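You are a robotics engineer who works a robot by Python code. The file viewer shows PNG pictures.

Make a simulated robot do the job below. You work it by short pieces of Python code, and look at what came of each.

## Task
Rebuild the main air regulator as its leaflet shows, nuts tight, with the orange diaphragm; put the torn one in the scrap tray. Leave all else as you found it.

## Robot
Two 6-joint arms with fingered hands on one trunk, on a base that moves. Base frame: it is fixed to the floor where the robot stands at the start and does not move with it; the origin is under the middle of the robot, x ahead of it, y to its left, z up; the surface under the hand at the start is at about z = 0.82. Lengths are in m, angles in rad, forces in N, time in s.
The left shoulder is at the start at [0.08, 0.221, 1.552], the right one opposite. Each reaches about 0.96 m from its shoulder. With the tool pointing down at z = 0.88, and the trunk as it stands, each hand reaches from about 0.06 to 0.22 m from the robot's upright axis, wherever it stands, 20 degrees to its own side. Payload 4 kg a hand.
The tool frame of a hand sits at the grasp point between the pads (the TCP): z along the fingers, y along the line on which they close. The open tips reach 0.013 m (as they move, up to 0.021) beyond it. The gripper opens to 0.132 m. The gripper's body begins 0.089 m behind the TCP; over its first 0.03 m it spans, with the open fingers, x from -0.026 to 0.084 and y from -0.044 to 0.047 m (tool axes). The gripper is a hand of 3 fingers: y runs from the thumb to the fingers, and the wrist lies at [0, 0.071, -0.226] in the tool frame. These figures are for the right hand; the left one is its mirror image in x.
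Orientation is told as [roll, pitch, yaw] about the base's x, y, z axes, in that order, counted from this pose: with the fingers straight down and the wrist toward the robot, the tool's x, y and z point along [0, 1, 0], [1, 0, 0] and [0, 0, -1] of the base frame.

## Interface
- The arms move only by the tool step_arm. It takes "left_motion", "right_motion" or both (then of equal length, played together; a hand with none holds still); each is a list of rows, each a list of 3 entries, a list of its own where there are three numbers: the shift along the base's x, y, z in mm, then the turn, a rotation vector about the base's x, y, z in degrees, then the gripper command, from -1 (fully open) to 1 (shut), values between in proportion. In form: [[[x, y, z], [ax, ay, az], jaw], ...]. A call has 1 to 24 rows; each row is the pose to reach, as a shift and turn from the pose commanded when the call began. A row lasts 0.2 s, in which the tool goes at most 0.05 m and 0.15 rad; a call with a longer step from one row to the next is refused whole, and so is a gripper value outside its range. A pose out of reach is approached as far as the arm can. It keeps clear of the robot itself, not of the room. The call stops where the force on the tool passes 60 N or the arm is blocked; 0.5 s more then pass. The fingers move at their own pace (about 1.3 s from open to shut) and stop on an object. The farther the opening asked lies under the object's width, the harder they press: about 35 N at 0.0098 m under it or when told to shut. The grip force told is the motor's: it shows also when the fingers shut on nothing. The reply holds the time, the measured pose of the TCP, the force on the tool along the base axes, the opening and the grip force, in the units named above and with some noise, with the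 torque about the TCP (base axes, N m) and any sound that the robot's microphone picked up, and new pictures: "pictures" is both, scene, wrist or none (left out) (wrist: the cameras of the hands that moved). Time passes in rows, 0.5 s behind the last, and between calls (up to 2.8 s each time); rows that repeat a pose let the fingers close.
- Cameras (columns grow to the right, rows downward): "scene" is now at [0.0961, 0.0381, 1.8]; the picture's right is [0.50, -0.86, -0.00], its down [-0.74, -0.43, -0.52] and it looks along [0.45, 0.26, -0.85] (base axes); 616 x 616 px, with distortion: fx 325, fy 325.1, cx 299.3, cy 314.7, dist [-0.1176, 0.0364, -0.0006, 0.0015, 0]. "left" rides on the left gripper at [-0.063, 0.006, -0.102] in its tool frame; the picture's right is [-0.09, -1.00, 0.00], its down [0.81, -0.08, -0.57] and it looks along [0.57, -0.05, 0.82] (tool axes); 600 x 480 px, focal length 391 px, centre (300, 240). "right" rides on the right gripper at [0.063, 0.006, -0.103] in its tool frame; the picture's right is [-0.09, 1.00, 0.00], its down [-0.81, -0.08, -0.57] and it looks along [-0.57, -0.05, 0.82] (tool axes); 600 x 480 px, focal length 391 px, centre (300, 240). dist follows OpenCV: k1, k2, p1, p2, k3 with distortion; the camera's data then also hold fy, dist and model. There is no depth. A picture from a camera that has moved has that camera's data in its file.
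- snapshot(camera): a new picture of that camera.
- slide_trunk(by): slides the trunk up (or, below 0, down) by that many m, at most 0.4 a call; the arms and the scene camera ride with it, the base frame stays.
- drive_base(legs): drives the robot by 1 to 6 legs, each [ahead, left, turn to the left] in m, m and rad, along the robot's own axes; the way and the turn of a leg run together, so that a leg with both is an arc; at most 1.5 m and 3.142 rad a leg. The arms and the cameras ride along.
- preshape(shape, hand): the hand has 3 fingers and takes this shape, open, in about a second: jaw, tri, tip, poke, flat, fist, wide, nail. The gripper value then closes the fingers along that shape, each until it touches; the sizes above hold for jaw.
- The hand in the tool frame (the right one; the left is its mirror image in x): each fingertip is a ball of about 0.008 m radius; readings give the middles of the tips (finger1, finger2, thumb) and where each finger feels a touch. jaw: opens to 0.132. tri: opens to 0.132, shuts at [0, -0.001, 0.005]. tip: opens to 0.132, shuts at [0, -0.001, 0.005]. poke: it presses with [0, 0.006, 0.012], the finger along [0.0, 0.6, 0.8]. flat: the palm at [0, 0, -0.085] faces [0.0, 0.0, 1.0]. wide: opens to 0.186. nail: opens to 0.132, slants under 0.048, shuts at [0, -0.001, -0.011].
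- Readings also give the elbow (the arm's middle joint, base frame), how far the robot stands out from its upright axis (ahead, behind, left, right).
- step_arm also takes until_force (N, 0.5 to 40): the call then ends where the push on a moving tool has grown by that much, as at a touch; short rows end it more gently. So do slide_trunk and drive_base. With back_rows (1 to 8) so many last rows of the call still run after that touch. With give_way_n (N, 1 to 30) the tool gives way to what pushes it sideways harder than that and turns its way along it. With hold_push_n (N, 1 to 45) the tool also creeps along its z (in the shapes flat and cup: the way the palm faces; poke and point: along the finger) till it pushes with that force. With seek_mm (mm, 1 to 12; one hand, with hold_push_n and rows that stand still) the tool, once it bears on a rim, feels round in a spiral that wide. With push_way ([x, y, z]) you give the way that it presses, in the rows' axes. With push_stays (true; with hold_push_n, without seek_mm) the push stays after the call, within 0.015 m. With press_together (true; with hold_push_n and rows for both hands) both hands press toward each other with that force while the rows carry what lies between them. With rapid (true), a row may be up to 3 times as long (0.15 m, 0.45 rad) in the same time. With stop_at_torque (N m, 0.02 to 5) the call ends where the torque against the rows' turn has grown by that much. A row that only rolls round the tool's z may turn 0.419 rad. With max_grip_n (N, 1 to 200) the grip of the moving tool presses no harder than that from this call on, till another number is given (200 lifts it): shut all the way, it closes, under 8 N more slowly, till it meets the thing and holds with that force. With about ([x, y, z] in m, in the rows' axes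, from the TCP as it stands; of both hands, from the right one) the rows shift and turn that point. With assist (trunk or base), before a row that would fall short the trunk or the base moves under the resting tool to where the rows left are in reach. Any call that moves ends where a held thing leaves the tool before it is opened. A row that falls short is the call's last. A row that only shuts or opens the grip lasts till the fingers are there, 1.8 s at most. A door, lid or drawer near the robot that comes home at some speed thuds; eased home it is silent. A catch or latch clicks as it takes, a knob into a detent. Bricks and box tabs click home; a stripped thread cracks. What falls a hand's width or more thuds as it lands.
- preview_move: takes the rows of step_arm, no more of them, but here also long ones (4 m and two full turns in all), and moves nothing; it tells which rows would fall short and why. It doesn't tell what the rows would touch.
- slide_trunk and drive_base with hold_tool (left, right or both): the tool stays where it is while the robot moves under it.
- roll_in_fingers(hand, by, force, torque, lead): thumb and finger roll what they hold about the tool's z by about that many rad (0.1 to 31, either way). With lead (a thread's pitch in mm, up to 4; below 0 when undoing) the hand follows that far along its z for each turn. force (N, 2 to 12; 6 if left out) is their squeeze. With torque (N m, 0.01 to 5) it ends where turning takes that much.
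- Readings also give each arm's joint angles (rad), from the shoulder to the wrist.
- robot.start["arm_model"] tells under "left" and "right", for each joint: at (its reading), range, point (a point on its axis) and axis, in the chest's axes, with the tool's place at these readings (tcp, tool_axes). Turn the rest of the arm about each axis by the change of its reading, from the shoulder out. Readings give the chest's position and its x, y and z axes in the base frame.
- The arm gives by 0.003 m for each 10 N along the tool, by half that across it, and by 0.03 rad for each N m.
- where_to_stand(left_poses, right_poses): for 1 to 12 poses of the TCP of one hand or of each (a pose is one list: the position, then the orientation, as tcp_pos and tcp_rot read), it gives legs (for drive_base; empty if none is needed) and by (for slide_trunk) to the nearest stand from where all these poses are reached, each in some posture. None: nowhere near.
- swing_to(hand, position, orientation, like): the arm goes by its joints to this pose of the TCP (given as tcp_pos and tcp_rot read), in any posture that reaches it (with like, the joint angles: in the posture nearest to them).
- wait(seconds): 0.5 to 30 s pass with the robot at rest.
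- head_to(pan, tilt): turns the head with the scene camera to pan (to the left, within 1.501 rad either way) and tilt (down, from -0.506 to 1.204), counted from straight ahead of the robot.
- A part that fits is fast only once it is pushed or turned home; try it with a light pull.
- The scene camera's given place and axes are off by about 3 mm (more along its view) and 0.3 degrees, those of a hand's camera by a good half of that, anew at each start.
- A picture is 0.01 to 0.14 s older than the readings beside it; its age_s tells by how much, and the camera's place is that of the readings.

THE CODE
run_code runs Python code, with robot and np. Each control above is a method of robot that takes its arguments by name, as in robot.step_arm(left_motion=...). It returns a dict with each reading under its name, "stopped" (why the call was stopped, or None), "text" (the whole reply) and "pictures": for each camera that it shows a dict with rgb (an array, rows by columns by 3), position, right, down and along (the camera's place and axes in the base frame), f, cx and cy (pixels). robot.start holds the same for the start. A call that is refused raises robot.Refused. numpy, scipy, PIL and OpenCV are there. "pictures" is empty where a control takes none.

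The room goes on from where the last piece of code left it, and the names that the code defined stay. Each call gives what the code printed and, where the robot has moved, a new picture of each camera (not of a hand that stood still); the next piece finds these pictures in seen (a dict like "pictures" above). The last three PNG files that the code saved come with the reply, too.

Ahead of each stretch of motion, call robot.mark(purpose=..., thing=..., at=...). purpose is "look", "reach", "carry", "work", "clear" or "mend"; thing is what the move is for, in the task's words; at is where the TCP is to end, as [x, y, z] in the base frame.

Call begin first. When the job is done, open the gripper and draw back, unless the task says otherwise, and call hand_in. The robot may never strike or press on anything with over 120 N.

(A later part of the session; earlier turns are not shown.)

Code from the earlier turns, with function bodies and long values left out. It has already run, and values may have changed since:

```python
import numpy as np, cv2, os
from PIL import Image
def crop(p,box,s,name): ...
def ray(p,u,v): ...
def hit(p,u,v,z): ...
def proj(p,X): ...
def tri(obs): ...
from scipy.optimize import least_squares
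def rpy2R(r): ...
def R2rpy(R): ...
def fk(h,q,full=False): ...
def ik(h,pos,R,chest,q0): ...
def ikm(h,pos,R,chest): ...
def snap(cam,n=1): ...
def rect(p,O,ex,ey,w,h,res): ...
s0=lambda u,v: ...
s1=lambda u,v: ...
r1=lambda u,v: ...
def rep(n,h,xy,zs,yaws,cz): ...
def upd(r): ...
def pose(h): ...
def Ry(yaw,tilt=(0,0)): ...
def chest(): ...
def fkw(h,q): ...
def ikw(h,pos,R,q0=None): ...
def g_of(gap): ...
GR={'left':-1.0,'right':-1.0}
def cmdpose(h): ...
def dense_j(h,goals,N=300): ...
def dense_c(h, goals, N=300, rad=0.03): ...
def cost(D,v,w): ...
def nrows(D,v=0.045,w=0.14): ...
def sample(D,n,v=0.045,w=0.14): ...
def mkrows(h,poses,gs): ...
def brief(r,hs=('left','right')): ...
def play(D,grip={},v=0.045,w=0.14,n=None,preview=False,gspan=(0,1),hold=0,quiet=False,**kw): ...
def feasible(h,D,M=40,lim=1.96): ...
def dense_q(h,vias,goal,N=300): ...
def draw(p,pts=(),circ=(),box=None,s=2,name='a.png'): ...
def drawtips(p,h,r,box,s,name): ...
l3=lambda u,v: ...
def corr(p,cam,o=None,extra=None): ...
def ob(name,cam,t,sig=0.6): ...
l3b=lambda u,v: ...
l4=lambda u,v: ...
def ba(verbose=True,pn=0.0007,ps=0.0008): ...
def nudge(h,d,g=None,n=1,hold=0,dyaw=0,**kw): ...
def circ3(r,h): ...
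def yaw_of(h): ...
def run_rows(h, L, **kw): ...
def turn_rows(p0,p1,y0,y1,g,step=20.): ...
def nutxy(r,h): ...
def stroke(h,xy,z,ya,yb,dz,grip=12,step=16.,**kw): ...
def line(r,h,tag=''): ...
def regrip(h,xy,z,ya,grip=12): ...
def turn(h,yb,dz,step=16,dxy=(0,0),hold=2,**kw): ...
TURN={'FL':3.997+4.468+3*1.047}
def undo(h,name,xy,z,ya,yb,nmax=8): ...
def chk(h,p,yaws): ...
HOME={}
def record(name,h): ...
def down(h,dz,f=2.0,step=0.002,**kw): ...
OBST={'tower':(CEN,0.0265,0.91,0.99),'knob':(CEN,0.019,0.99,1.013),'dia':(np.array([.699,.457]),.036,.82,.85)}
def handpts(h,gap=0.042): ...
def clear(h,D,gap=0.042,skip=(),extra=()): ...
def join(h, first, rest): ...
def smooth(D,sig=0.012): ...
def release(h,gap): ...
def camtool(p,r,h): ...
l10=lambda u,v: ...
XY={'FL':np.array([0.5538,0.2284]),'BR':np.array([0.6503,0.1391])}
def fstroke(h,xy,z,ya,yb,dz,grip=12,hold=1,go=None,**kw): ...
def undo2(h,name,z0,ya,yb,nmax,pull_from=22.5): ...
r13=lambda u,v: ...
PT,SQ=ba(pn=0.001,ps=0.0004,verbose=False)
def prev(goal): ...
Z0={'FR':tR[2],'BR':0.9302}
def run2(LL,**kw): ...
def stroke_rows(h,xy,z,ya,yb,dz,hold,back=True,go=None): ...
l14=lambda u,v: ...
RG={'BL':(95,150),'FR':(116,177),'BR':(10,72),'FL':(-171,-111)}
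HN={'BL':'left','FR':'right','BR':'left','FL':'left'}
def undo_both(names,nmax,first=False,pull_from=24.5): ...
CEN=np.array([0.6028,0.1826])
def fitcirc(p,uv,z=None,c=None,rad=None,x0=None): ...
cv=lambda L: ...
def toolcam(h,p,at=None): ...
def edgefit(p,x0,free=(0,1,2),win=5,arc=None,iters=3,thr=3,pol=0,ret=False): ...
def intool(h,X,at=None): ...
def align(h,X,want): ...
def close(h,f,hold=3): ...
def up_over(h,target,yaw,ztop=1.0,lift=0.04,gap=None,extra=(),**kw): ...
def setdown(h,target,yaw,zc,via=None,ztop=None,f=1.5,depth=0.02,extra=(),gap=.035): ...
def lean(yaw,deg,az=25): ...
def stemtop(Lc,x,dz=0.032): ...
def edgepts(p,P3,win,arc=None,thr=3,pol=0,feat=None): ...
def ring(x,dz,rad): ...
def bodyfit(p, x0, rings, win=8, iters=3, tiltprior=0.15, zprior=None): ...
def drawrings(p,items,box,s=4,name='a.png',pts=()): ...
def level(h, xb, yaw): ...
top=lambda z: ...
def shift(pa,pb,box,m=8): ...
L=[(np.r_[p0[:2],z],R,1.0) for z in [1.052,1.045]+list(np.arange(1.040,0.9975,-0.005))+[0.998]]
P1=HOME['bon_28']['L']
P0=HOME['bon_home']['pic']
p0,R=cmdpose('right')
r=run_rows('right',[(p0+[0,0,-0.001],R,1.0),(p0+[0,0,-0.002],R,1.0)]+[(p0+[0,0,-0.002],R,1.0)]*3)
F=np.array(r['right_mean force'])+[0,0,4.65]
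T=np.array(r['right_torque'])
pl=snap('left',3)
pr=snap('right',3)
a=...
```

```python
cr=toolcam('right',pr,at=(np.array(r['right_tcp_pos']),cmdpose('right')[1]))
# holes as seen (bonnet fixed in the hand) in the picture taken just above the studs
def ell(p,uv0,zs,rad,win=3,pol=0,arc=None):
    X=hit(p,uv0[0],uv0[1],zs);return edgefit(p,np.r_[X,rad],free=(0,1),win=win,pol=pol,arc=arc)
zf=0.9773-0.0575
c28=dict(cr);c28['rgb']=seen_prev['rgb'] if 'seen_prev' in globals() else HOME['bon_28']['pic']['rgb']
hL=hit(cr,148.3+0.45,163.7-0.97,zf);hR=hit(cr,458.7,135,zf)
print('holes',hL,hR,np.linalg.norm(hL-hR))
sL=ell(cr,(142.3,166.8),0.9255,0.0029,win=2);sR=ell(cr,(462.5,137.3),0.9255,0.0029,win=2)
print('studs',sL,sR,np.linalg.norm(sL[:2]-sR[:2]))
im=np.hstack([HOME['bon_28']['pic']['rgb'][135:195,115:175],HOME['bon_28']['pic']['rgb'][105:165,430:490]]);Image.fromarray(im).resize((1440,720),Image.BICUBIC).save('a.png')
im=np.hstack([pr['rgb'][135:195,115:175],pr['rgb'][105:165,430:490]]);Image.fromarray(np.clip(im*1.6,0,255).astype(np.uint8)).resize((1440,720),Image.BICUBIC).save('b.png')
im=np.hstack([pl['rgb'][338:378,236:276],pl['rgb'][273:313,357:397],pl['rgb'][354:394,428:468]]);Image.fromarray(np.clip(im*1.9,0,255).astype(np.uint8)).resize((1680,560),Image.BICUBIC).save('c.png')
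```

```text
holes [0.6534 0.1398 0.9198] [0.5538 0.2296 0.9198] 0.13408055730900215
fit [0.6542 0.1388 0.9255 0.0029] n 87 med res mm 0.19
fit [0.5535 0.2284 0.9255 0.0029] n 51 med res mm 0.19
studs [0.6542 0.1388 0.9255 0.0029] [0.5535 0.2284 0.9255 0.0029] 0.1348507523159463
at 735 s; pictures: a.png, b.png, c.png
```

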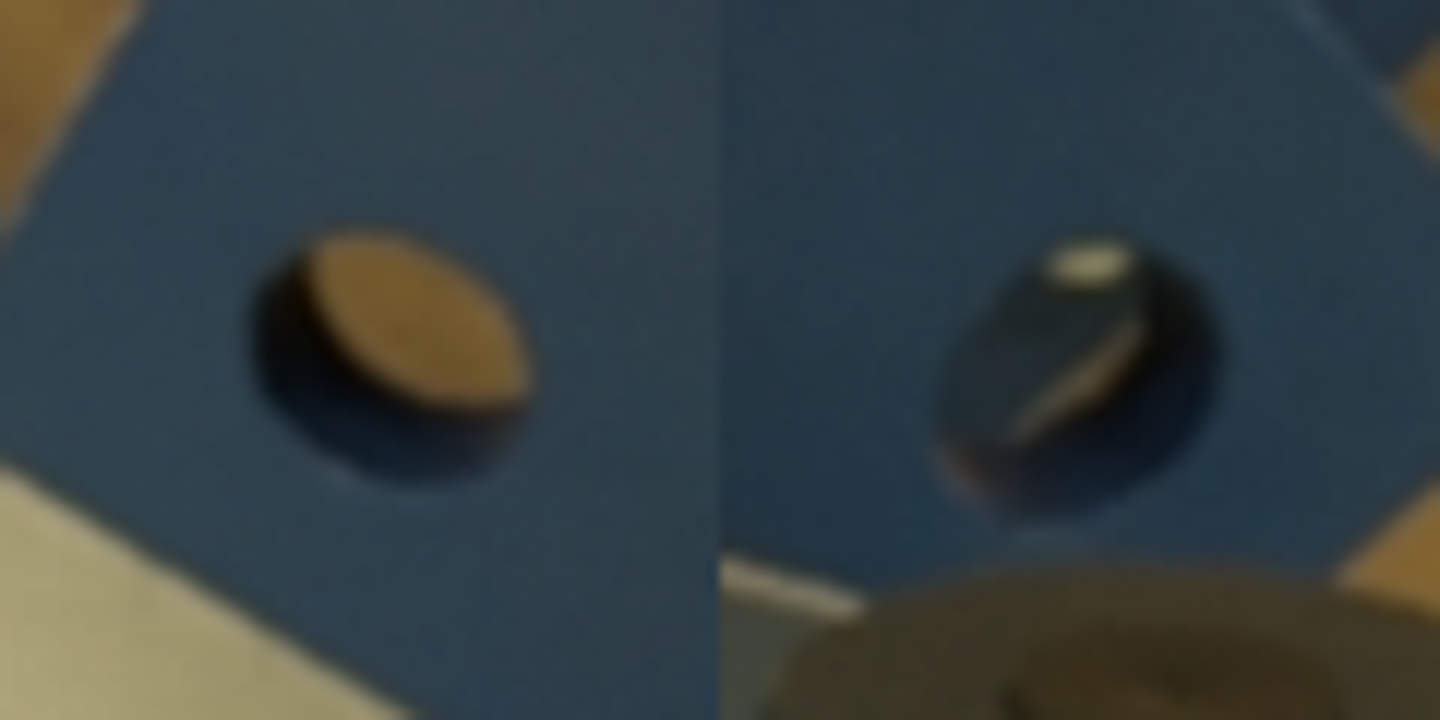

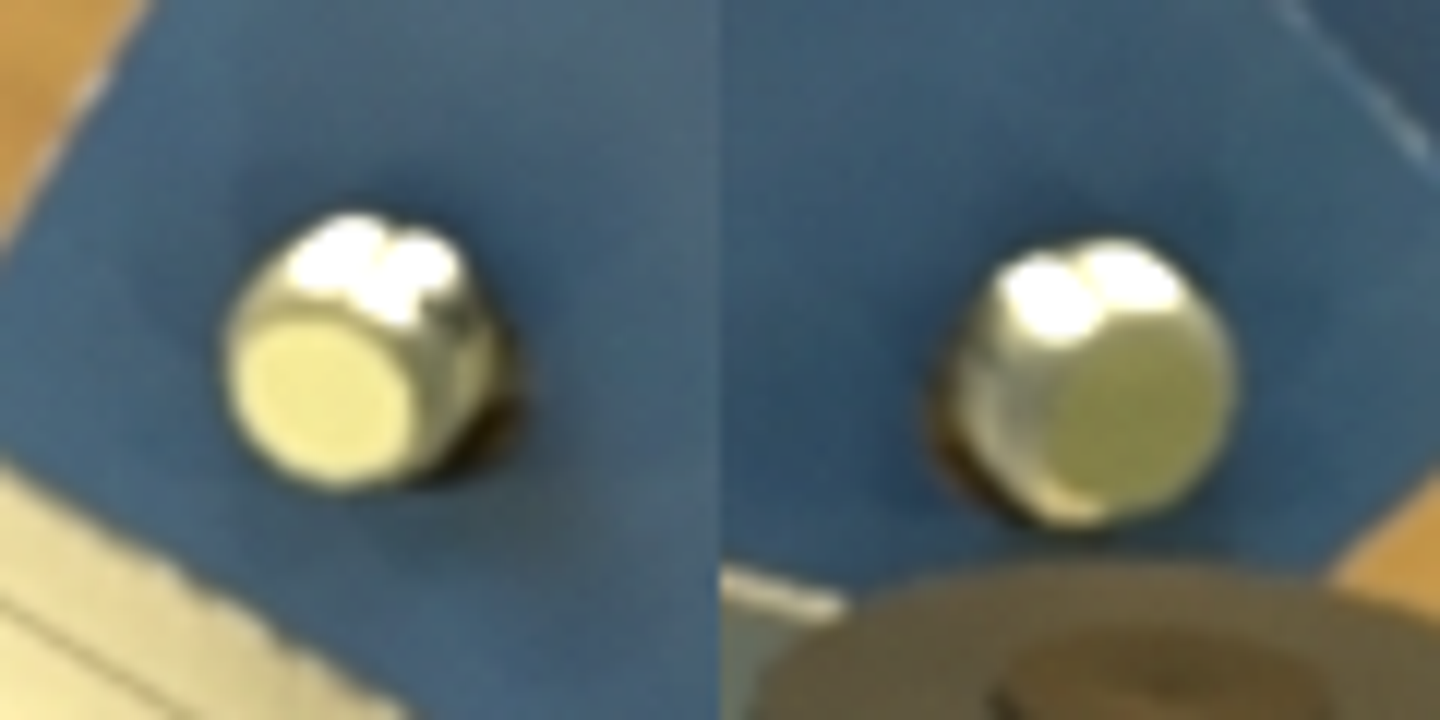

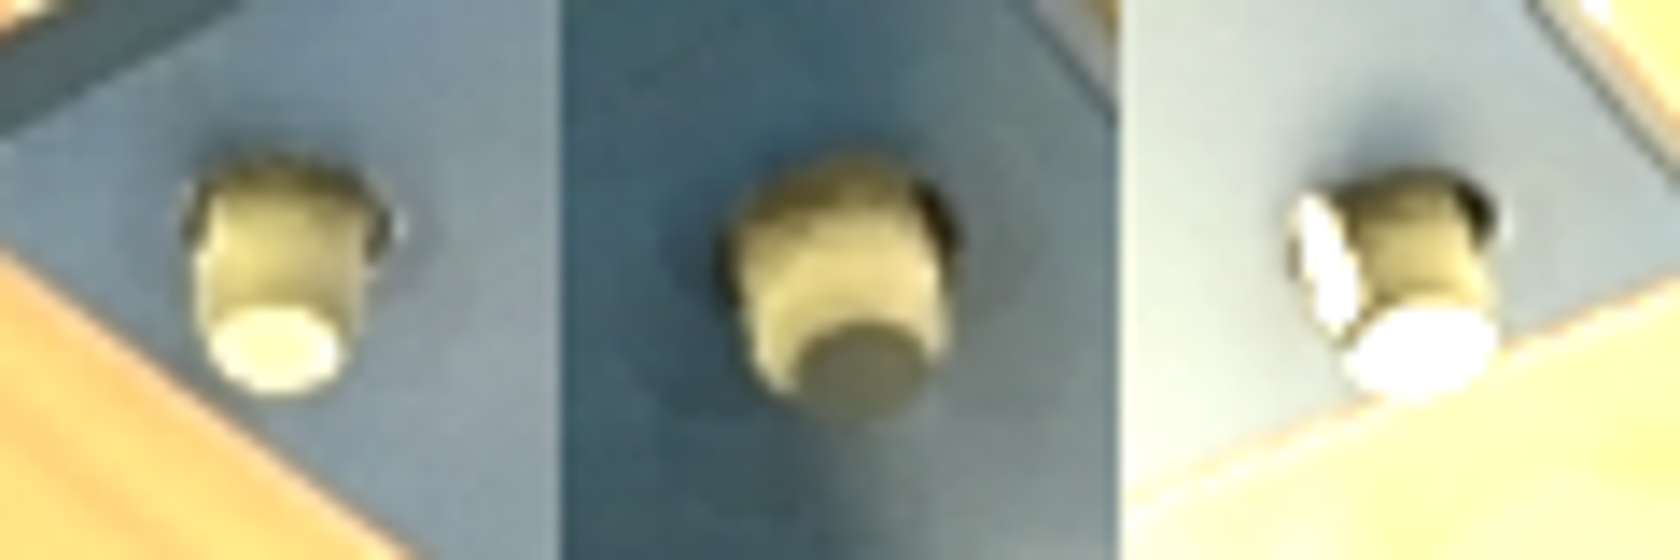

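```python
p0,R=cmdpose('right');d=np.array([-0.0007,-0.0012,0])
L=[(p0+[0,0,0.0015],R,1.0),(p0+[0,0,0.0015]+d,R,1.0),(p0+[0,0,0.0015]+d,R,1.0)]
r=run_rows('right',L);brief(r,['right'])
r=down('right',-0.011,f=6.0,step=0.0015)
pl=snap('left',3);pr=snap('right',3)
crop(pl,(220,240,480,400),5,'b.png')
a=np.hstack([pr['rgb'][135:195,115:175],pr['rgb'][105:165,430:490],P0['rgb'][135:195,115:175],P0['rgb'][105:165,430:490]]);Image.fromarray(a).resize((1680,420),Image.BICUBIC).save('a.png')
```

```text
t 735.9 stopped None chest z 1.5511 right_touch: [[0.0083, 0.0264, 0.0055], [-0.0091, 0.0276, 0.0049], [0.0002, -0.0252, 0.0036]] right joints allow a turn about the tool's z of: [0.698, -1.047]
  right pos [0.602, 0.1816, 0.9759] rot [  0.1   0.  138. ] F [0.2, -0.5, -5.3] T [0.03, -0.01, 0.02] gap 0.0448 gf 30.0 
    tips [[0.0124, 0.0299, 0.0049], [-0.0121, 0.0307, 0.0052], [0.0002, -0.0299, 0.0031]] q [-0.628, 0.157, 0.0, 1.569, -0.682, -1.557, -1.831]
t 738.2 stopped stopped in row 8 (right hand): the force on the tool changed by as much as was asked; the commanded pose now lies on the row's line, as far along as the tool got chest z 1.5511 right_touch: [[0.0093, 0.0256, 0.0049], [-0.0089, 0.0274, 0.0053], [-0.0005, -0.0246, 0.002]] right joints allow a turn about the tool's z of: [0.698, -1.047] stopped in row 8 (right hand): the force on the tool changed by as much as was asked; the commanded pose now lies on the row's line, as far along as the tool got
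  right pos [0.6033, 0.1816, 0.9691] rot [  0.1   0.  138. ] F [-0.5, -0.1, -2.7] T [0.03, 0.04, -0.03] gap 0.0448 gf 30.2 
    tips [[0.0124, 0.0299, 0.0049], [-0.0121, 0.0307, 0.0052], [0.0002, -0.0299, 0.0031]] q [-0.625, 0.159, 0.0, 1.546, -0.681, -1.539, -1.82]
at 738 s; pictures: scene, right, b.png, a.png
```

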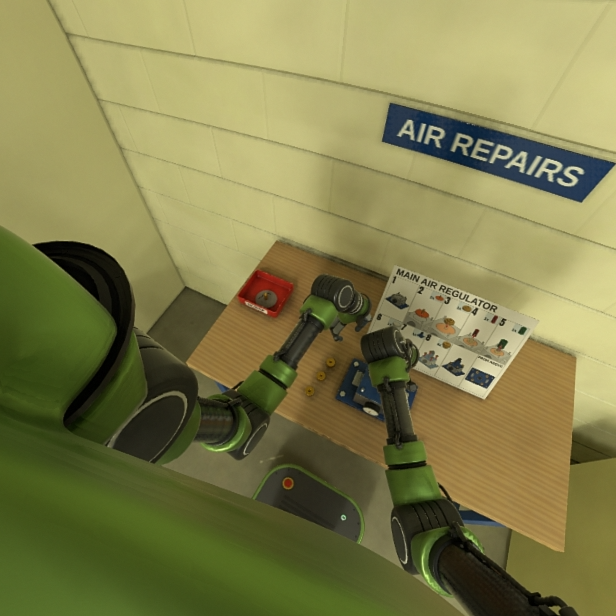

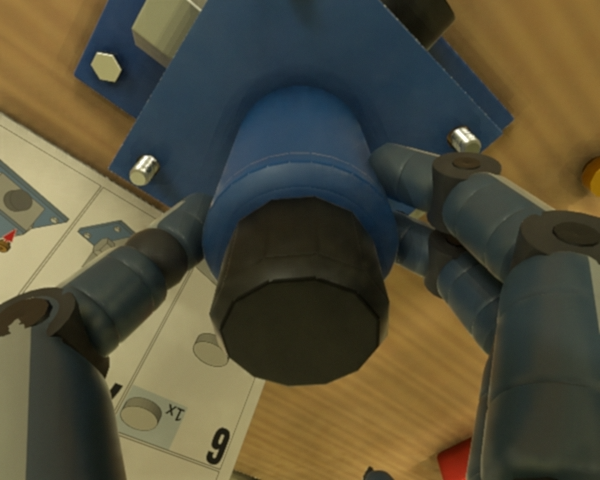

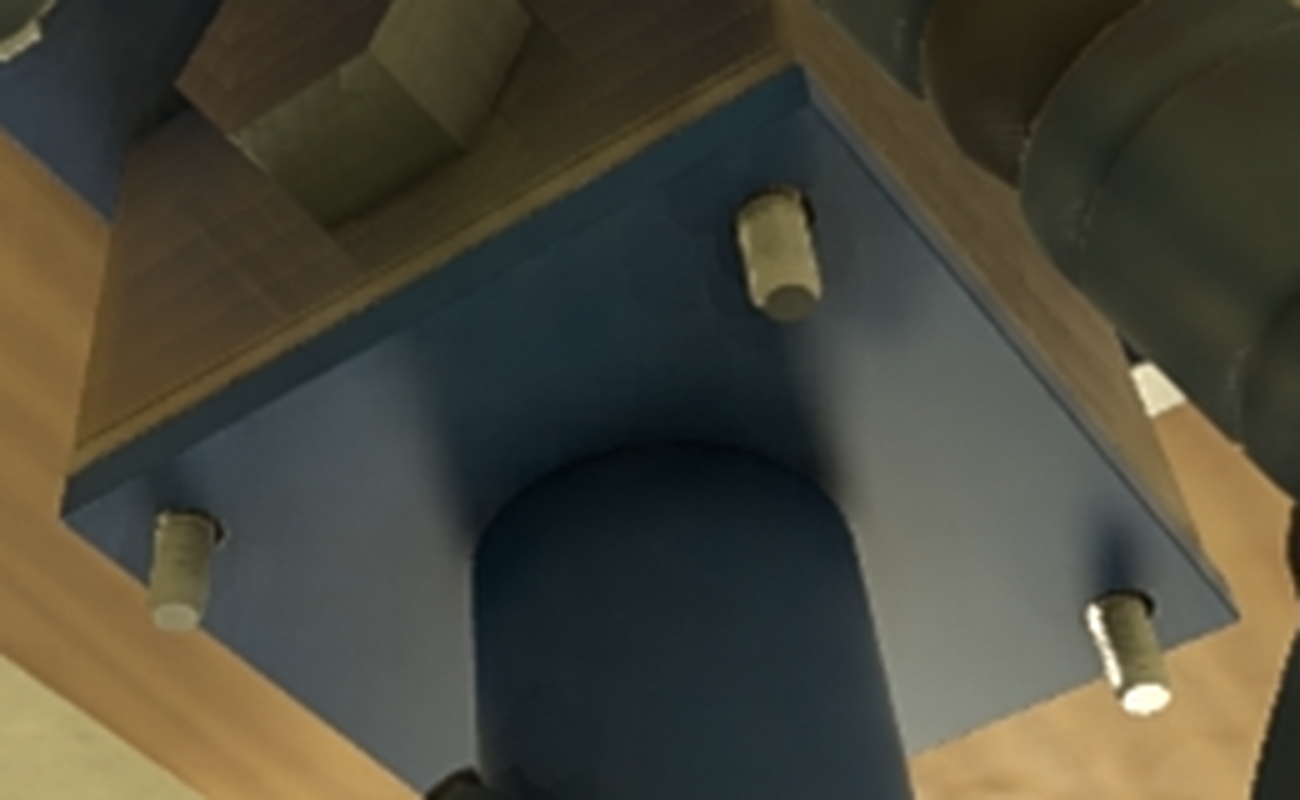

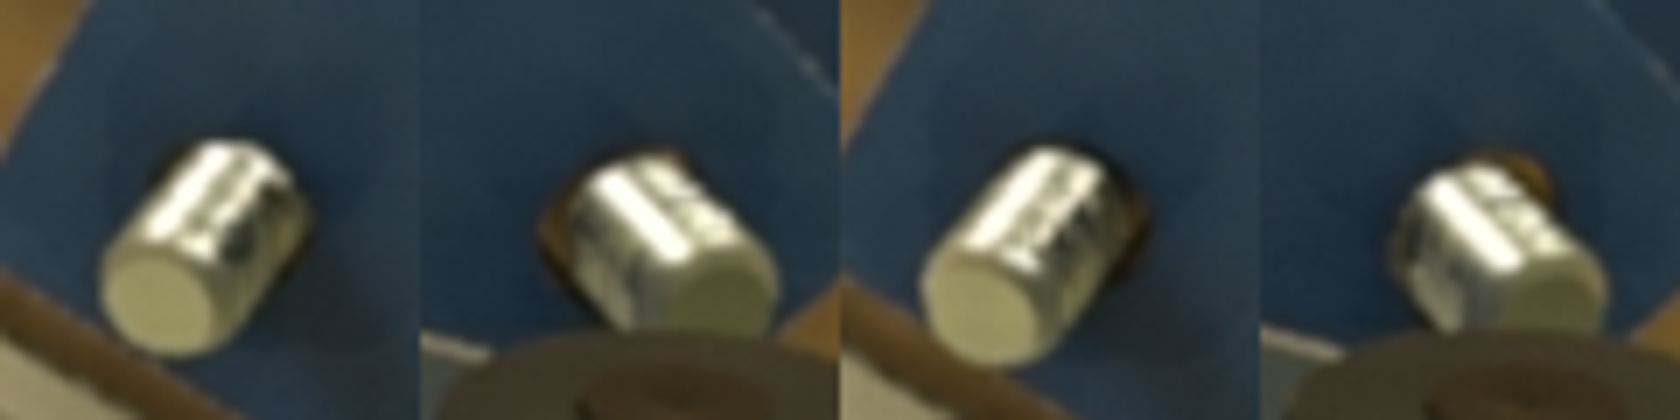

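```python
record('bon_back','right')
for k in ['BL_tab','FR_tab','BR_tab','FL_tab','BL_off','FR_off','BR_off','FL_off']:
    v=HOME[k];print(k,v['cmd'][0].round(4),np.degrees(R2rpy(v['cmd'][1])).round(1),v['meas'][0])
print(RG,XY,PT,HN,Z0,TURN)
OBST.pop('stack',None)
OBST['tower']=(np.array(CEN),0.027,0.912,0.983);OBST['knob']=(np.array(CEN),0.022,0.983,1.012)
OBST['gauge']=(np.array([0.528,0.179]),0.02,0.84,0.895)
q0,Rr=cmdpose('right');ux=Rr[:,0]
DR=dense_c('right',[(q0+0.06*ux*[1,1,0],Ry(138)),(np.array([0.512,0.03,0.925]),Ry(145)),(np.array([0.509,0.009,0.868]),Ry(145))],rad=0.03)
clear('right',DR[:70],gap=0.085,skip=('tFR',));clear('right',DR[70:],gap=0.06)
DL=dense_c('left',[(np.array([0.625,0.355,0.91]),Ry(108)),(np.array([0.6205,0.355,0.866]),Ry(105))],rad=0.03);clear('left',DL,gap=0.04)
play({'left':DL,'right':DR},v=0.035,preview=True)
```

```text
BL_tab [0.6204 0.355  0.8368] [ -0.1  -0.1 104.9] [0.6204 0.355  0.8368]
FR_tab [0.5092 0.009  0.8387] [  0.3   0.1 145. ] [0.5092 0.009  0.8387]
BR_tab [0.5611 0.3586 0.8351] [  0.2   0.1 100.1] [0.5611 0.3586 0.8351]
FL_tab [0.5003 0.3695 0.8373] [  0.   -0.2 -71.9] [0.5003 0.3695 0.8373]
BL_off [0.6487 0.2311 0.9368] [  0.   0. 150.] [0.648  0.2323 0.9379]
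FR_off [0.5598 0.1342 0.9387] [  0.   0. 177.] [0.5593 0.1328 0.9384]
BR_off [0.6505 0.1398 0.9384] [ 0.  0. 72.] [0.6511 0.1384 0.9367]
FL_off [0.5538 0.2284 0.9371] [   0.    0. -111.] [0.5546 0.2276 0.9383]
{'BL': (95, 150), 'FR': (116, 177), 'BR': (10, 72), 'FL': (-171, -111)} {'FL': array([0.5538, 0.2284]), 'BR': array([0.6505, 0.1398]), 'FR': array([0.5598, 0.1342]), 'BL': array([0.6487, 0.2311])} {'FL': array([0.5543, 0.2267, 0.9302]), 'FR': array([0.5589, 0.1334, 0.9302]), 'BL': array([0.6475, 0.2313, 0.9302]), 'BR': array([0.6521, 0.138 , 0.9302]), 'boltBL': array([0.6539, 0.2805, 0.8362]), 'boltBR': array([0.6626, 0.0906, 0.8372]), 'boltFL': array([0.5417, 0.2744, 0.8466]), 'boltFR': array([0.5533, 0.0851, 0.8374]), 'knob': array([0.6033, 0.1821, 1.0119])} {'BL': 'left', 'FR': 'right', 'BR': 'left', 'FL': 'left'} {'FR': np.float64(0.9311142019767126), 'BR': 0.9302, 'BL': np.float64(0.9289990078001472)} {'FL': np.float64(26.26676571675236), 'BR': np.float64(28.01253449450899), 'BL': np.float64(28.79793265790645), 'FR': np.float64(27.680921936630074)}
clearance {'nBR': (0.032, 0.09), 'nFL': (0.031, 0.21), 'tower': (0.013, 0.17), 'knob': (0.018, 0.17)}
clearance {'table': (0.035, 0.99), 'body': (0.032, 0.27), 'nFR': (0.029, 0.18), 'tFR': (0.027, 0.99), 'tower': (0.022, 0.0), 'knob': (0.029, 0.0)}
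clearance {'table': (0.034, 0.99), 'tBR': (0.031, 0.99), 'tBL': (0.02, 0.99)}
left [0.663 0.336 0.981] [  0.   0. 138.] [-0.06  0.11  1.64  0.44 -1.2   2.43] 
left [0.657 0.339 0.971] [  0.   0. 134.] [-0.05  0.1   1.62  0.49 -1.22  2.33] 
left [0.65  0.342 0.957] [  0.   0. 128.] [-0.03  0.09  1.59  0.55 -1.24  2.2 ] 
left [0.643 0.346 0.943] [  0.   0. 122.] [-0.01  0.09  1.55  0.6  -1.27  2.07] 
left [0.635 0.35  0.93 ] [  0.   0. 116.] [ 0.01  0.09  1.51  0.64 -1.31  1.95] 
left [0.628 0.353 0.916] [  0.   0. 111.] [ 0.02  0.09  1.47  0.67 -1.35  1.83] 
left [0.623 0.355 0.893] [  0.   0. 107.] [ 0.03  0.1   1.39  0.69 -1.34  1.72] 
left [0.621 0.355 0.874] [  0.   0. 106.] [ 0.03  0.11  1.32  0.7  -1.31  1.67] 
left [0.62  0.355 0.866] [  0.   0. 105.] [ 0.03  0.12  1.29  0.71 -1.3   1.64] 
right [0.596 0.174 0.969] [  0.   0. 138.] [-0.62  0.14  1.56 -0.68 -1.54 -1.83] 
right [0.579 0.155 0.969] [  0.   0. 138.] [-0.61  0.08  1.64 -0.68 -1.54 -1.85] 
right [0.56  0.128 0.964] [  0.   0. 139.] [-0.58 -0.01  1.73 -0.67 -1.51 -1.88] 
right [0.545 0.099 0.953] [  0.   0. 141.] [-0.53 -0.09  1.78 -0.65 -1.44 -1.92] 
right [0.531 0.07  0.941] [  0.   0. 142.] [-0.47 -0.16  1.82 -0.64 -1.36 -1.98] 
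right [0.518 0.042 0.928] [  0.   0. 144.] [-0.4  -0.23  1.84 -0.61 -1.26 -2.03] 
right [0.511 0.022 0.902] [  0.   0. 145.] [-0.34 -0.26  1.79 -0.61 -1.15 -2.05] 
right [0.51  0.013 0.878] [  0.   0. 145.] [-0.31 -0.26  1.72 -0.62 -1.08 -2.03] 
right [0.509 0.009 0.868] [  0.   0. 145.] [-0.3  -0.26  1.69 -0.63 -1.05 -2.02] 
every row is in reach
left fingertips at the last pose, as now bent (base frame): [[0.624, 0.387, 0.862], [0.601, 0.38, 0.862], [0.628, 0.327, 0.863]]
right fingertips at the last pose, as now bent (base frame): [[0.477, 0.017, 0.863], [0.49, 0.037, 0.862], [0.533, -0.008, 0.865]]
at 738 s; pictures: scene
```

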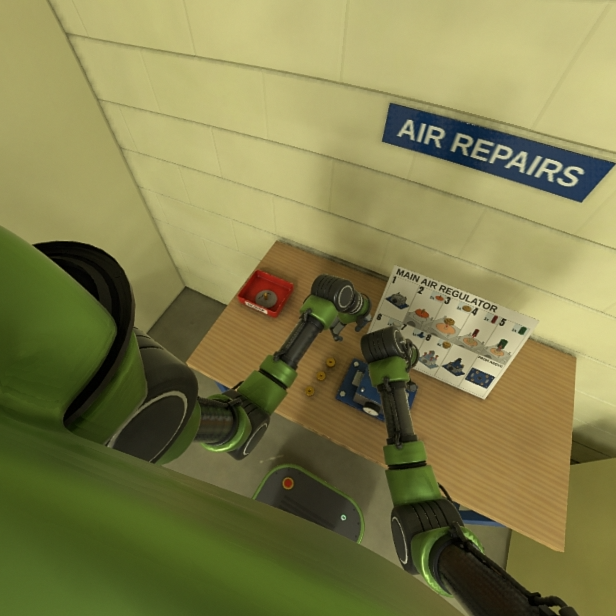

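```python
robot.mark(purpose='clear',thing='bonnet',at=[0.563,0.137,0.969])
release('right',0.080)
robot.mark(purpose='reach',thing='nuts',at=[0.6205,0.355,0.838])
r=play({'left':DL,'right':DR},v=0.035,grip={'right':g_of(0.040),'left':g_of(0.040)},gspan=(0.35,0.9),hold=1)
pl=snap('left',3);pr=snap('right',3);cl=toolcam('left',pl);cr=toolcam('right',pr)
RN=0.0138
nl_=edgefit(cl,[0.6203,0.357,0.838,RN],free=(0,1),win=7);nl_=edgefit(cl,nl_,free=(0,1,2),win=2);print(intool('left',nl_))
nr_=edgefit(cr,[0.508,0.010,0.838,RN],free=(0,1),win=7);nr_=edgefit(cr,nr_,free=(0,1,2),win=2);print(intool('right',nr_))
draw(cl,circ=[(nl_[:3],RN),(nl_[:3],0.004)],box=(230,100,370,240),s=6,name='a.png')
draw(cr,circ=[(nr_[:3],RN),(nr_[:3],0.004)],box=(230,100,370,240),s=6,name='b.png')
ps=snap('scene',4);crop(ps,(350,255,550,410),7,'c.png')
```

```text
t 741.9 stopped None chest z 1.5515 left joints allow a turn about the tool's z of: [4.887, -1.047] right joints allow a turn about the tool's z of: [1.571, -0.524]
  left pos [0.6196, 0.3563, 0.8677] rot [ -0.1   0.2 105.3] F [0.0, 0.3, -0.3] T [-0.02, 0.01, 0.0] gap 0.0404 gf 0.0 
    tips [[-0.0119, 0.0276, 0.0054], [0.0118, 0.0291, 0.0049], [-0.0007, -0.0291, 0.0039]] q [0.028, 0.099, 0.0, 1.325, 0.707, -1.302, 1.655]
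  right pos [0.5093, 0.0092, 0.8669] rot [  0.   -0.1 145.1] F [-0.9, -0.6, -0.7] T [0.0, -0.01, 0.0] gap 0.0403 gf 0.2 
    tips [[0.0116, 0.0273, 0.0068], [-0.0121, 0.0281, 0.0058], [-0.0001, -0.0295, 0.0033]] q [-0.302, -0.269, 0.0, 1.7, -0.623, -1.052, -2.019]
fit [0.6201 0.356  0.838  0.0138] n 55 med res mm 0.21
fit [0.6174 0.355  0.8332 0.0138] n 79 med res mm 0.14
[0.003  0.0008 0.0328]
fit [0.5088 0.0089 0.838  0.0138] n 83 med res mm 0.14
fit [0.5091 0.0093 0.8369 0.0138] n 81 med res mm 0.1
[-0.0003  0.0001  0.0311]
at 742 s; pictures: scene, right, left, a.png, b.png, c.png
```

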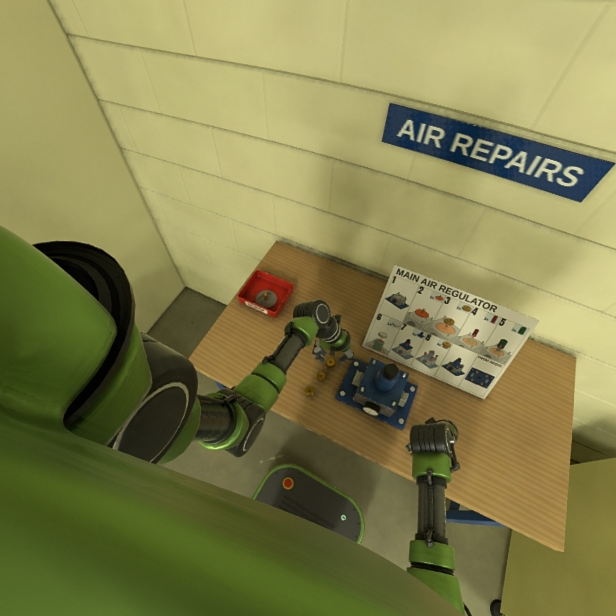

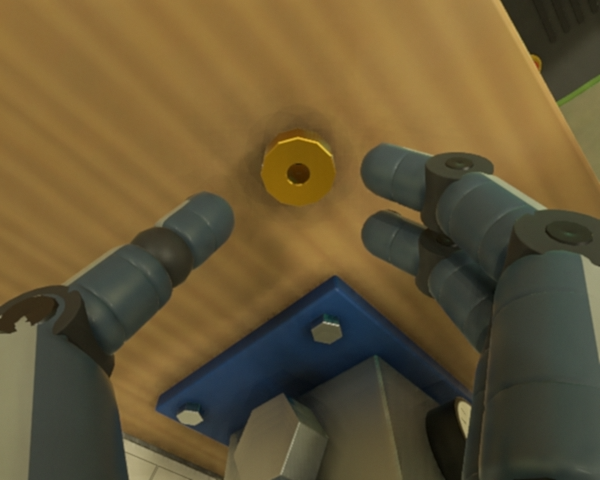

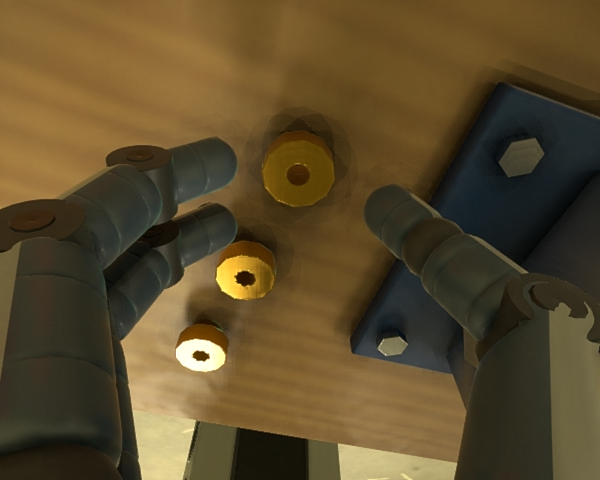

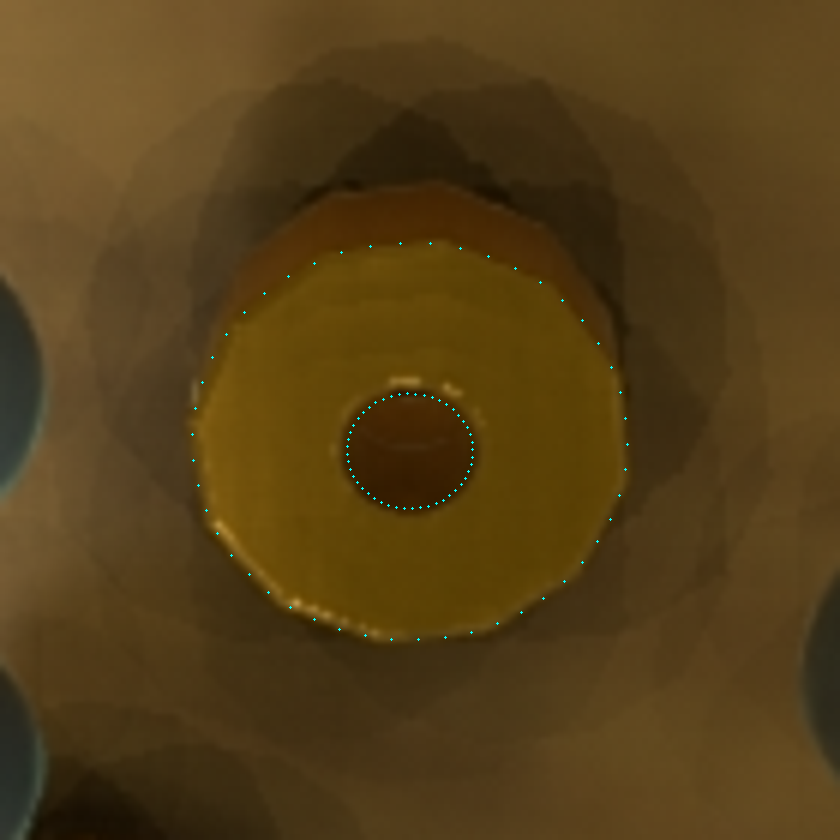

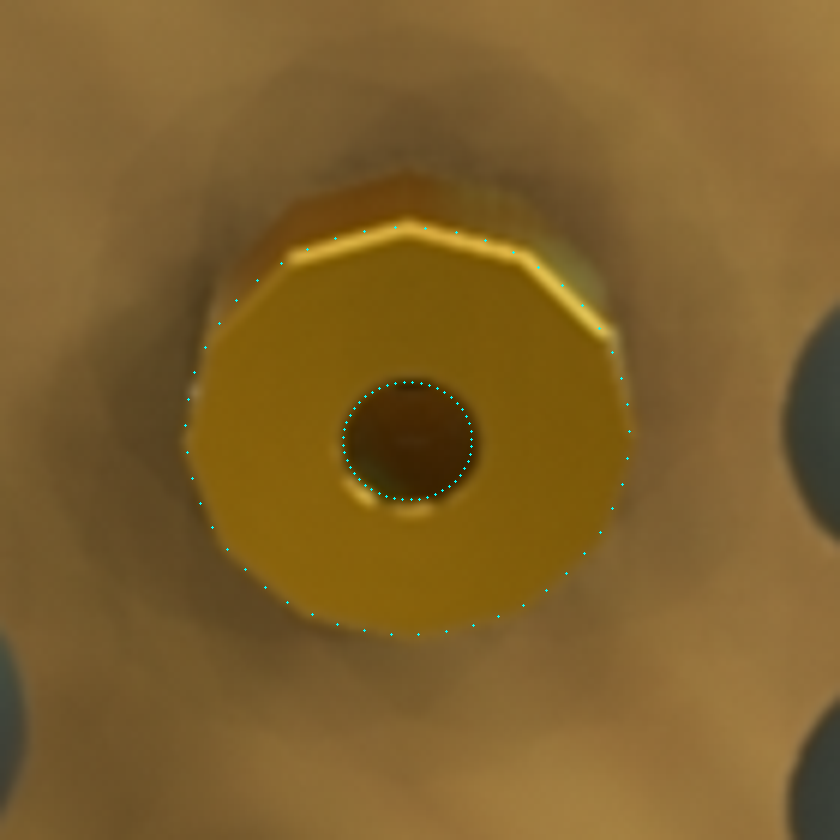

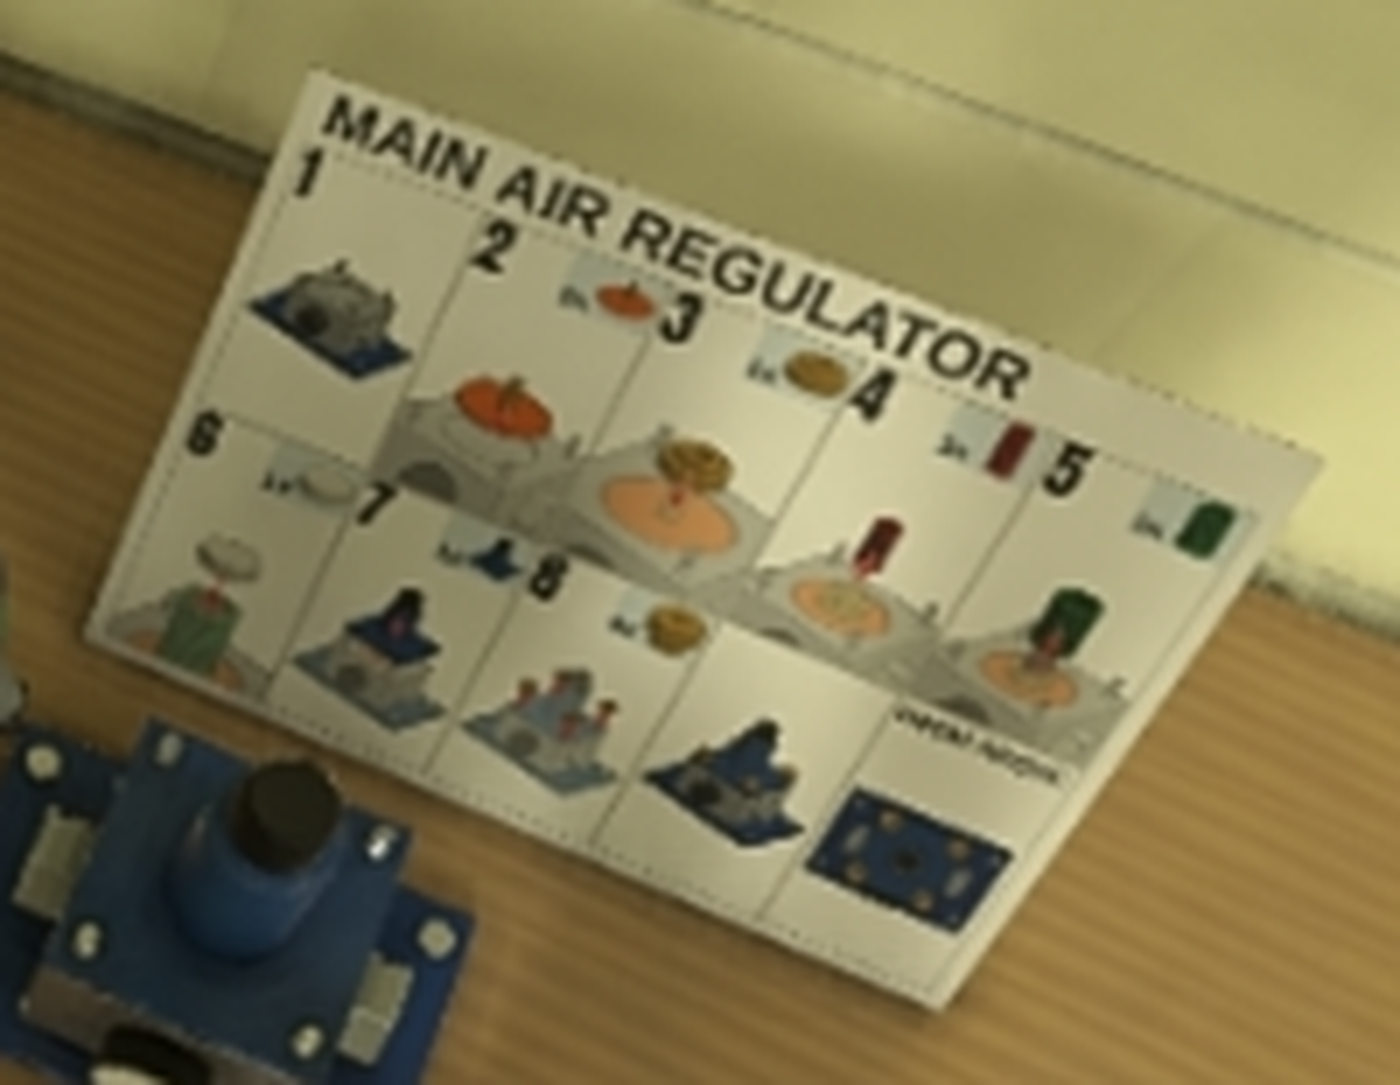

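```python
def nutfit(p,x0,win=4,zprior=None,tilt=False,arc=None,hole=True,quiet=False):
    # top face of a nut: 12-gon of circumradius 0.014 and its hole; returns xyz, slopes, phase
    x=np.r_[np.array(x0[:3],float),0,0];o=np.array(p['position']);ph=None
    for it in range(3):
        w=win if it==0 else 1.8
        E=edgepts(p,ring(x,0,0.0137)[0],w,arc);d=np.array([ray(p,u,v) for u,v in E])
        Eh=edgepts(p,ring(x,0,0.0043)[0],min(w,3),None,pol=1) if hole else [];dh=np.array([ray(p,u,v) for u,v in Eh])
        def f(y):
            n=ring(y[:5],0,1)[1];c=y[:3];Q=o+(((c-o)@n)/(d@n))[:,None]*d-c;a=np.arctan2(Q[:,1],Q[:,0])
            res=list((np.linalg.norm(Q,axis=1)*np.cos((a-y[5])%(np.pi/6)-np.pi/12)-0.014*np.cos(np.pi/12))*1000)
            if len(dh): Q=o+(((c-o)@n)/(dh@n))[:,None]*dh-c;res+=list(0.5*(np.linalg.norm(Q,axis=1)-y[6])*1000)
            res+=[(y[6]-0.0043)*300]+list(y[3:5]/(0.15 if tilt else 0.002)*0.25)
            if zprior: res+=[(y[2]-zprior[0])/zprior[1]*0.25*3]
            return np.array(res)
        ss=[least_squares(f,np.r_[x,a0,0.0043],x_scale=[1e-3]*3+[.02]*2+[.1,1e-3],loss='cauchy',f_scale=0.2) for a0 in ([0,.13,.26,.39] if it<2 else [ph])]
        s=min(ss,key=lambda s:s.cost);x=s.x[:5];ph=s.x[5]
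    if not quiet: print('nut',x[:3],'tilt',np.degrees(x[3:5]).round(1),'phase',round(np.degrees(ph)%30,1),'hole',round(s.x[6]*1000,2),'n',len(E),len(Eh),'med',np.median(np.abs(s.fun)).round(2))
    return np.r_[x,ph]
nl_=nutfit(cl,[0.619,0.3555,0.836],zprior=(0.837,0.0015));nr_=nutfit(cr,[0.509,0.009,0.837],zprior=(0.838,0.0015))
print(intool('left',nl_),intool('right',nr_))
for k,h in [('BL_tab','left'),('FR_tab','right'),('BR_tab','left'),('BL_off','left'),('FR_off','right')]:
    H=HOME[k];c0=toolcam(h,H['pic'],at=H['cmd']);x=nutfit(c0,H['cmd'][0]+H['cmd'][1]@np.array([0,0.001,0.0]),win=6);print('   ',k,intool(h,x,at=H['cmd']),H['r'][h+'_finger_gap'])
```

```text
nut [0.6177 0.3551 0.834 ] tilt [0. 0.] phase 11.6 hole 4.37 n 114 120 med 0.05
nut [0.5086 0.0088 0.8384] tilt [-0.  0.] phase 21.5 hole 4.22 n 105 120 med 0.07
[0.0027 0.0008 0.032 ] [0.0004 0.0002 0.0296]
nut [0.6266 0.3584 0.8489] tilt [0. 0.] phase 25.5 hole 4.35 n 62 17 med 0.18
    BL_tab [-0.0068  0.0017 -0.0121] 0.0207
nut [0.5082 0.0099 0.8408] tilt [-1.3 -0. ] phase 20.4 hole 4.17 n 93 120 med 0.06
    FR_tab [-0.0002  0.0013 -0.0021] 0.0196
nut [0.5585 0.3594 0.8324] tilt [ 0. -0.] phase 23.6 hole 4.58 n 107 89 med 0.08
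    BR_tab [0.0024 0.0013 0.0027] 0.0192
nut [0.6489 0.2339 0.9424] tilt [ 0. -0.] phase 26.8 hole 4.31 n 69 37 med 0.15
    BL_off [-0.0025  0.0013 -0.0056] 0.0213
nut [0.5586 0.1346 0.9407] tilt [ 0.  -0.1] phase 22.8 hole 4.22 n 89 120 med 0.13
    FR_off [-0.0004  0.0012 -0.002 ] 0.0193
at 742 s; pictures: none, as the robot has not moved
```

```python
tl=align('left',nl_,[0.0003,0.0012,0.0008]);tr=align('right',nr_,[0,0.0012,0.0]);print(tl,tr)
LL={}
for h,t in [('left',tl),('right',tr)]:
    p0,R=cmdpose(h);g=GR[h]
    LL[h]=[(np.r_[t[:2],p0[2]+(t[2]-p0[2])*s],R,g) for s in [0.25,0.6,0.88,1,1]]
r=run2(LL)
pl=snap('left',2);pr=snap('right',2);cl=toolcam('left',pl);cr=toolcam('right',pr)
a=nutfit(cl,nl_,win=6);b=nutfit(cr,nr_,win=6);print(intool('left',a),intool('right',b))
ok=all(np.abs(intool(h,x)-[0,0.0012,0]).max()<0.0028 for h,x in [('left',a),('right',b)])
if ok:
    r=run2({h:[(*cmdpose(h),1.0)]*3 for h in ['left','right']},max_grip_n=12)
    for h in ['left','right']: line(r,h,'grip');print(r[h+'_touch'],r[h+'_finger_gap'])
    pl=snap('left',3);pr=snap('right',3);cl=toolcam('left',pl);cr=toolcam('right',pr)
    a=nutfit(cl,a,win=4,tilt=True);b=nutfit(cr,b,win=4,tilt=True);print(intool('left',a),intool('right',b))
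im=np.hstack([pl['rgb'][130:280,220:380],pr['rgb'][130:280,220:380]]);Image.fromarray(im).resize((1600,750),Image.BICUBIC).save('a.png')
```

```text
[0.6183 0.354  0.8348] [0.5096 0.0081 0.8384]
nut [0.6166 0.3551 0.8319] tilt [ 1.9 -0. ] phase 12.4 hole 4.41 n 113 120 med 0.07
nut [0.5083 0.0094 0.8398] tilt [-0. -0.] phase 20.3 hole 4.13 n 120 120 med 0.04
[0.0014 0.0015 0.0029] [-0.0003  0.0017 -0.0014]
at 743 s; pictures: scene, right, left, a.png
```

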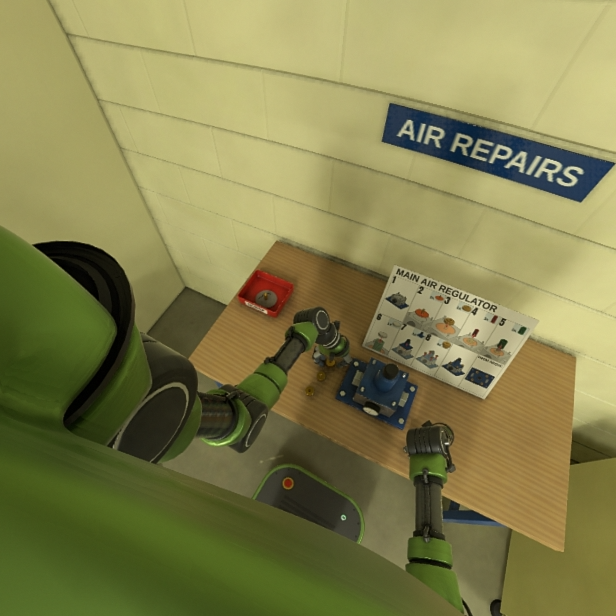

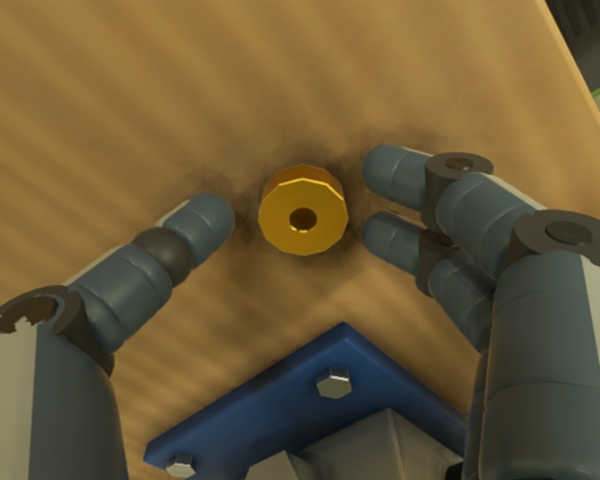

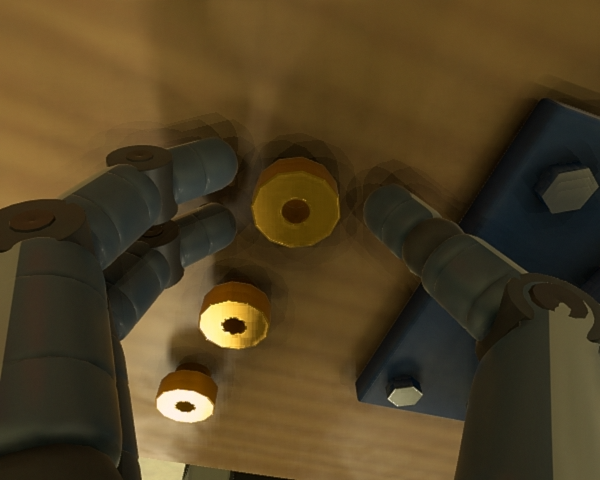

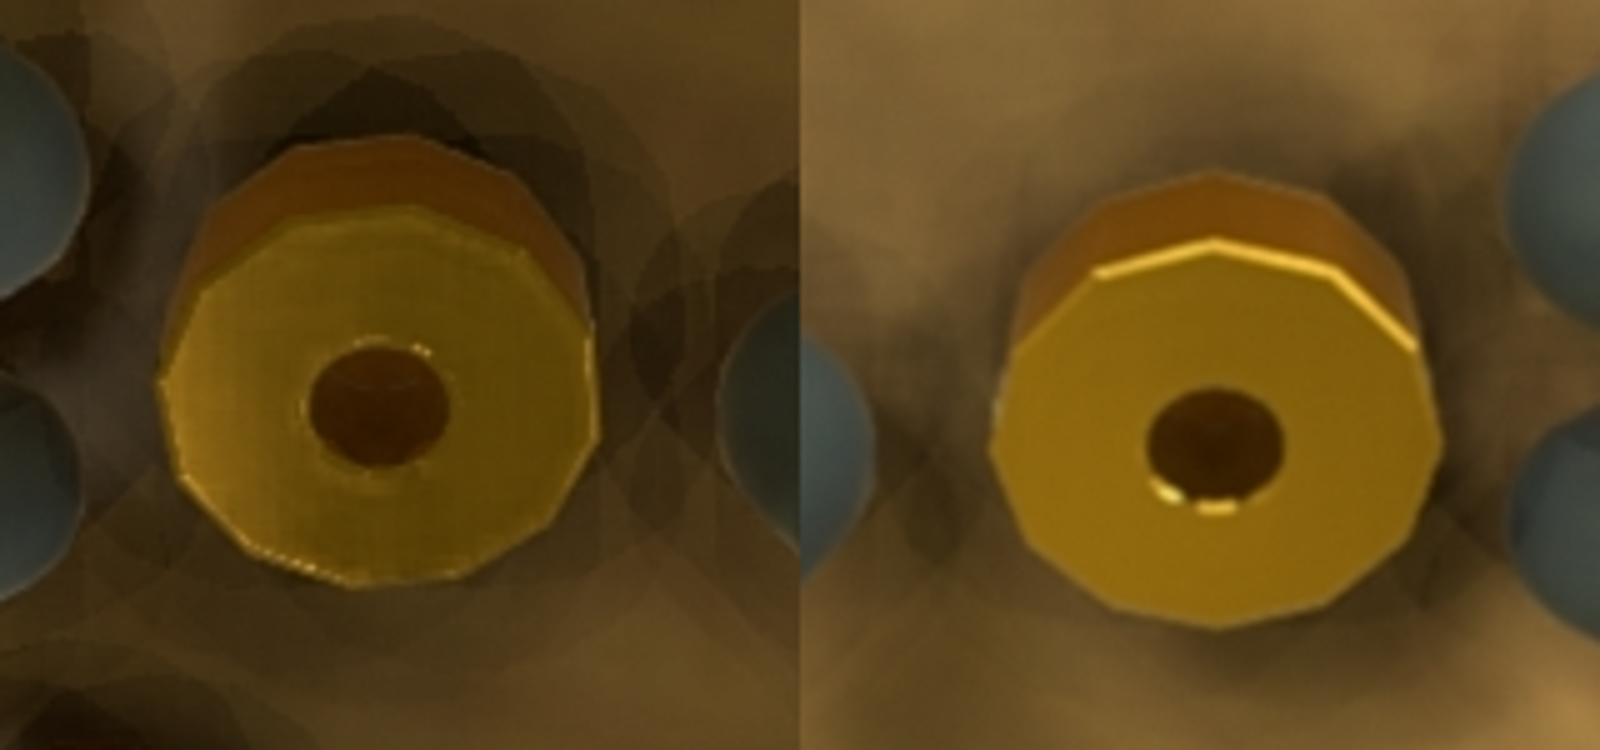

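```python
r=run2({h:[(*cmdpose(h),1.0)]*3 for h in ['left','right']},max_grip_n=12)
for h in ['left','right']: line(r,h,'grip');print(r[h+'_touch'],r[h+'_finger_gap'],r[h+'_fingertips'])
pl=snap('left',3);pr=snap('right',3);cl=toolcam('left',pl);cr=toolcam('right',pr)
a=nutfit(cl,a,win=4,tilt=True);b=nutfit(cr,b,win=4,tilt=True);print(intool('left',a),intool('right',b))
im=np.hstack([pl['rgb'][130:280,220:380],pr['rgb'][130:280,220:380]]);Image.fromarray(im).resize((1600,750),Image.BICUBIC).save('a.png')
im=np.hstack([HOME['BL_off']['pic']['rgb'][130:280,220:380],HOME['FR_off']['pic']['rgb'][130:280,220:380]]);Image.fromarray(im).resize((1600,750),Image.BICUBIC).save('b.png')
```

```text
grip t744.9  pos [0.6172, 0.3537, 0.8368] err [-1.1 -0.3  2. ] rot [ -0.1   0.2 105.4] Fm [-0.05, -0.25, 0.29] T [0.01, -0.02, 0.01] gf 11.6 nut [0.6165 0.357 ] c [-0.2  3.4] rad 20.0
[[-0.0086, 0.0134, 0.0051], [0.0091, 0.0144, 0.0046], [0.0015, -0.0096, 0.0043]] 0.02 [[-0.0125, 0.0191, 0.005], [0.0118, 0.0193, 0.0048], [-0.0001, -0.0166, 0.0045]]
grip t744.9  pos [0.5074, 0.0087, 0.839] err [-2.2  0.6  0.6] rot [  0.    0.1 145. ] Fm [-0.02, 0.03, 0.14] T [0.0, -0.03, 0.02] gf 8.4 nut [0.508  0.0093] c [-0.8 -0.1] rad 19.4
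[[0.0072, 0.0115, 0.0049], [-0.0069, 0.0124, 0.0046], [-0.0001, -0.013, 0.0041]] 0.019 [[0.0117, 0.0147, 0.0062], [-0.012, 0.0157, 0.0055], [0.0006, -0.0195, 0.0031]]
nut [0.6165 0.3568 0.8337] tilt [ 1.8 -3. ] phase 7.5 hole 4.27 n 71 33 med 0.09
nut [0.5099 0.0089 0.84  ] tilt [-2.2 -0.1] phase 19.9 hole 4.16 n 104 120 med 0.04
[0.0011 0.0032 0.0011] [-0.0009  0.0001 -0.0016]
at 745 s; pictures: scene, right, left, a.png, b.png
```

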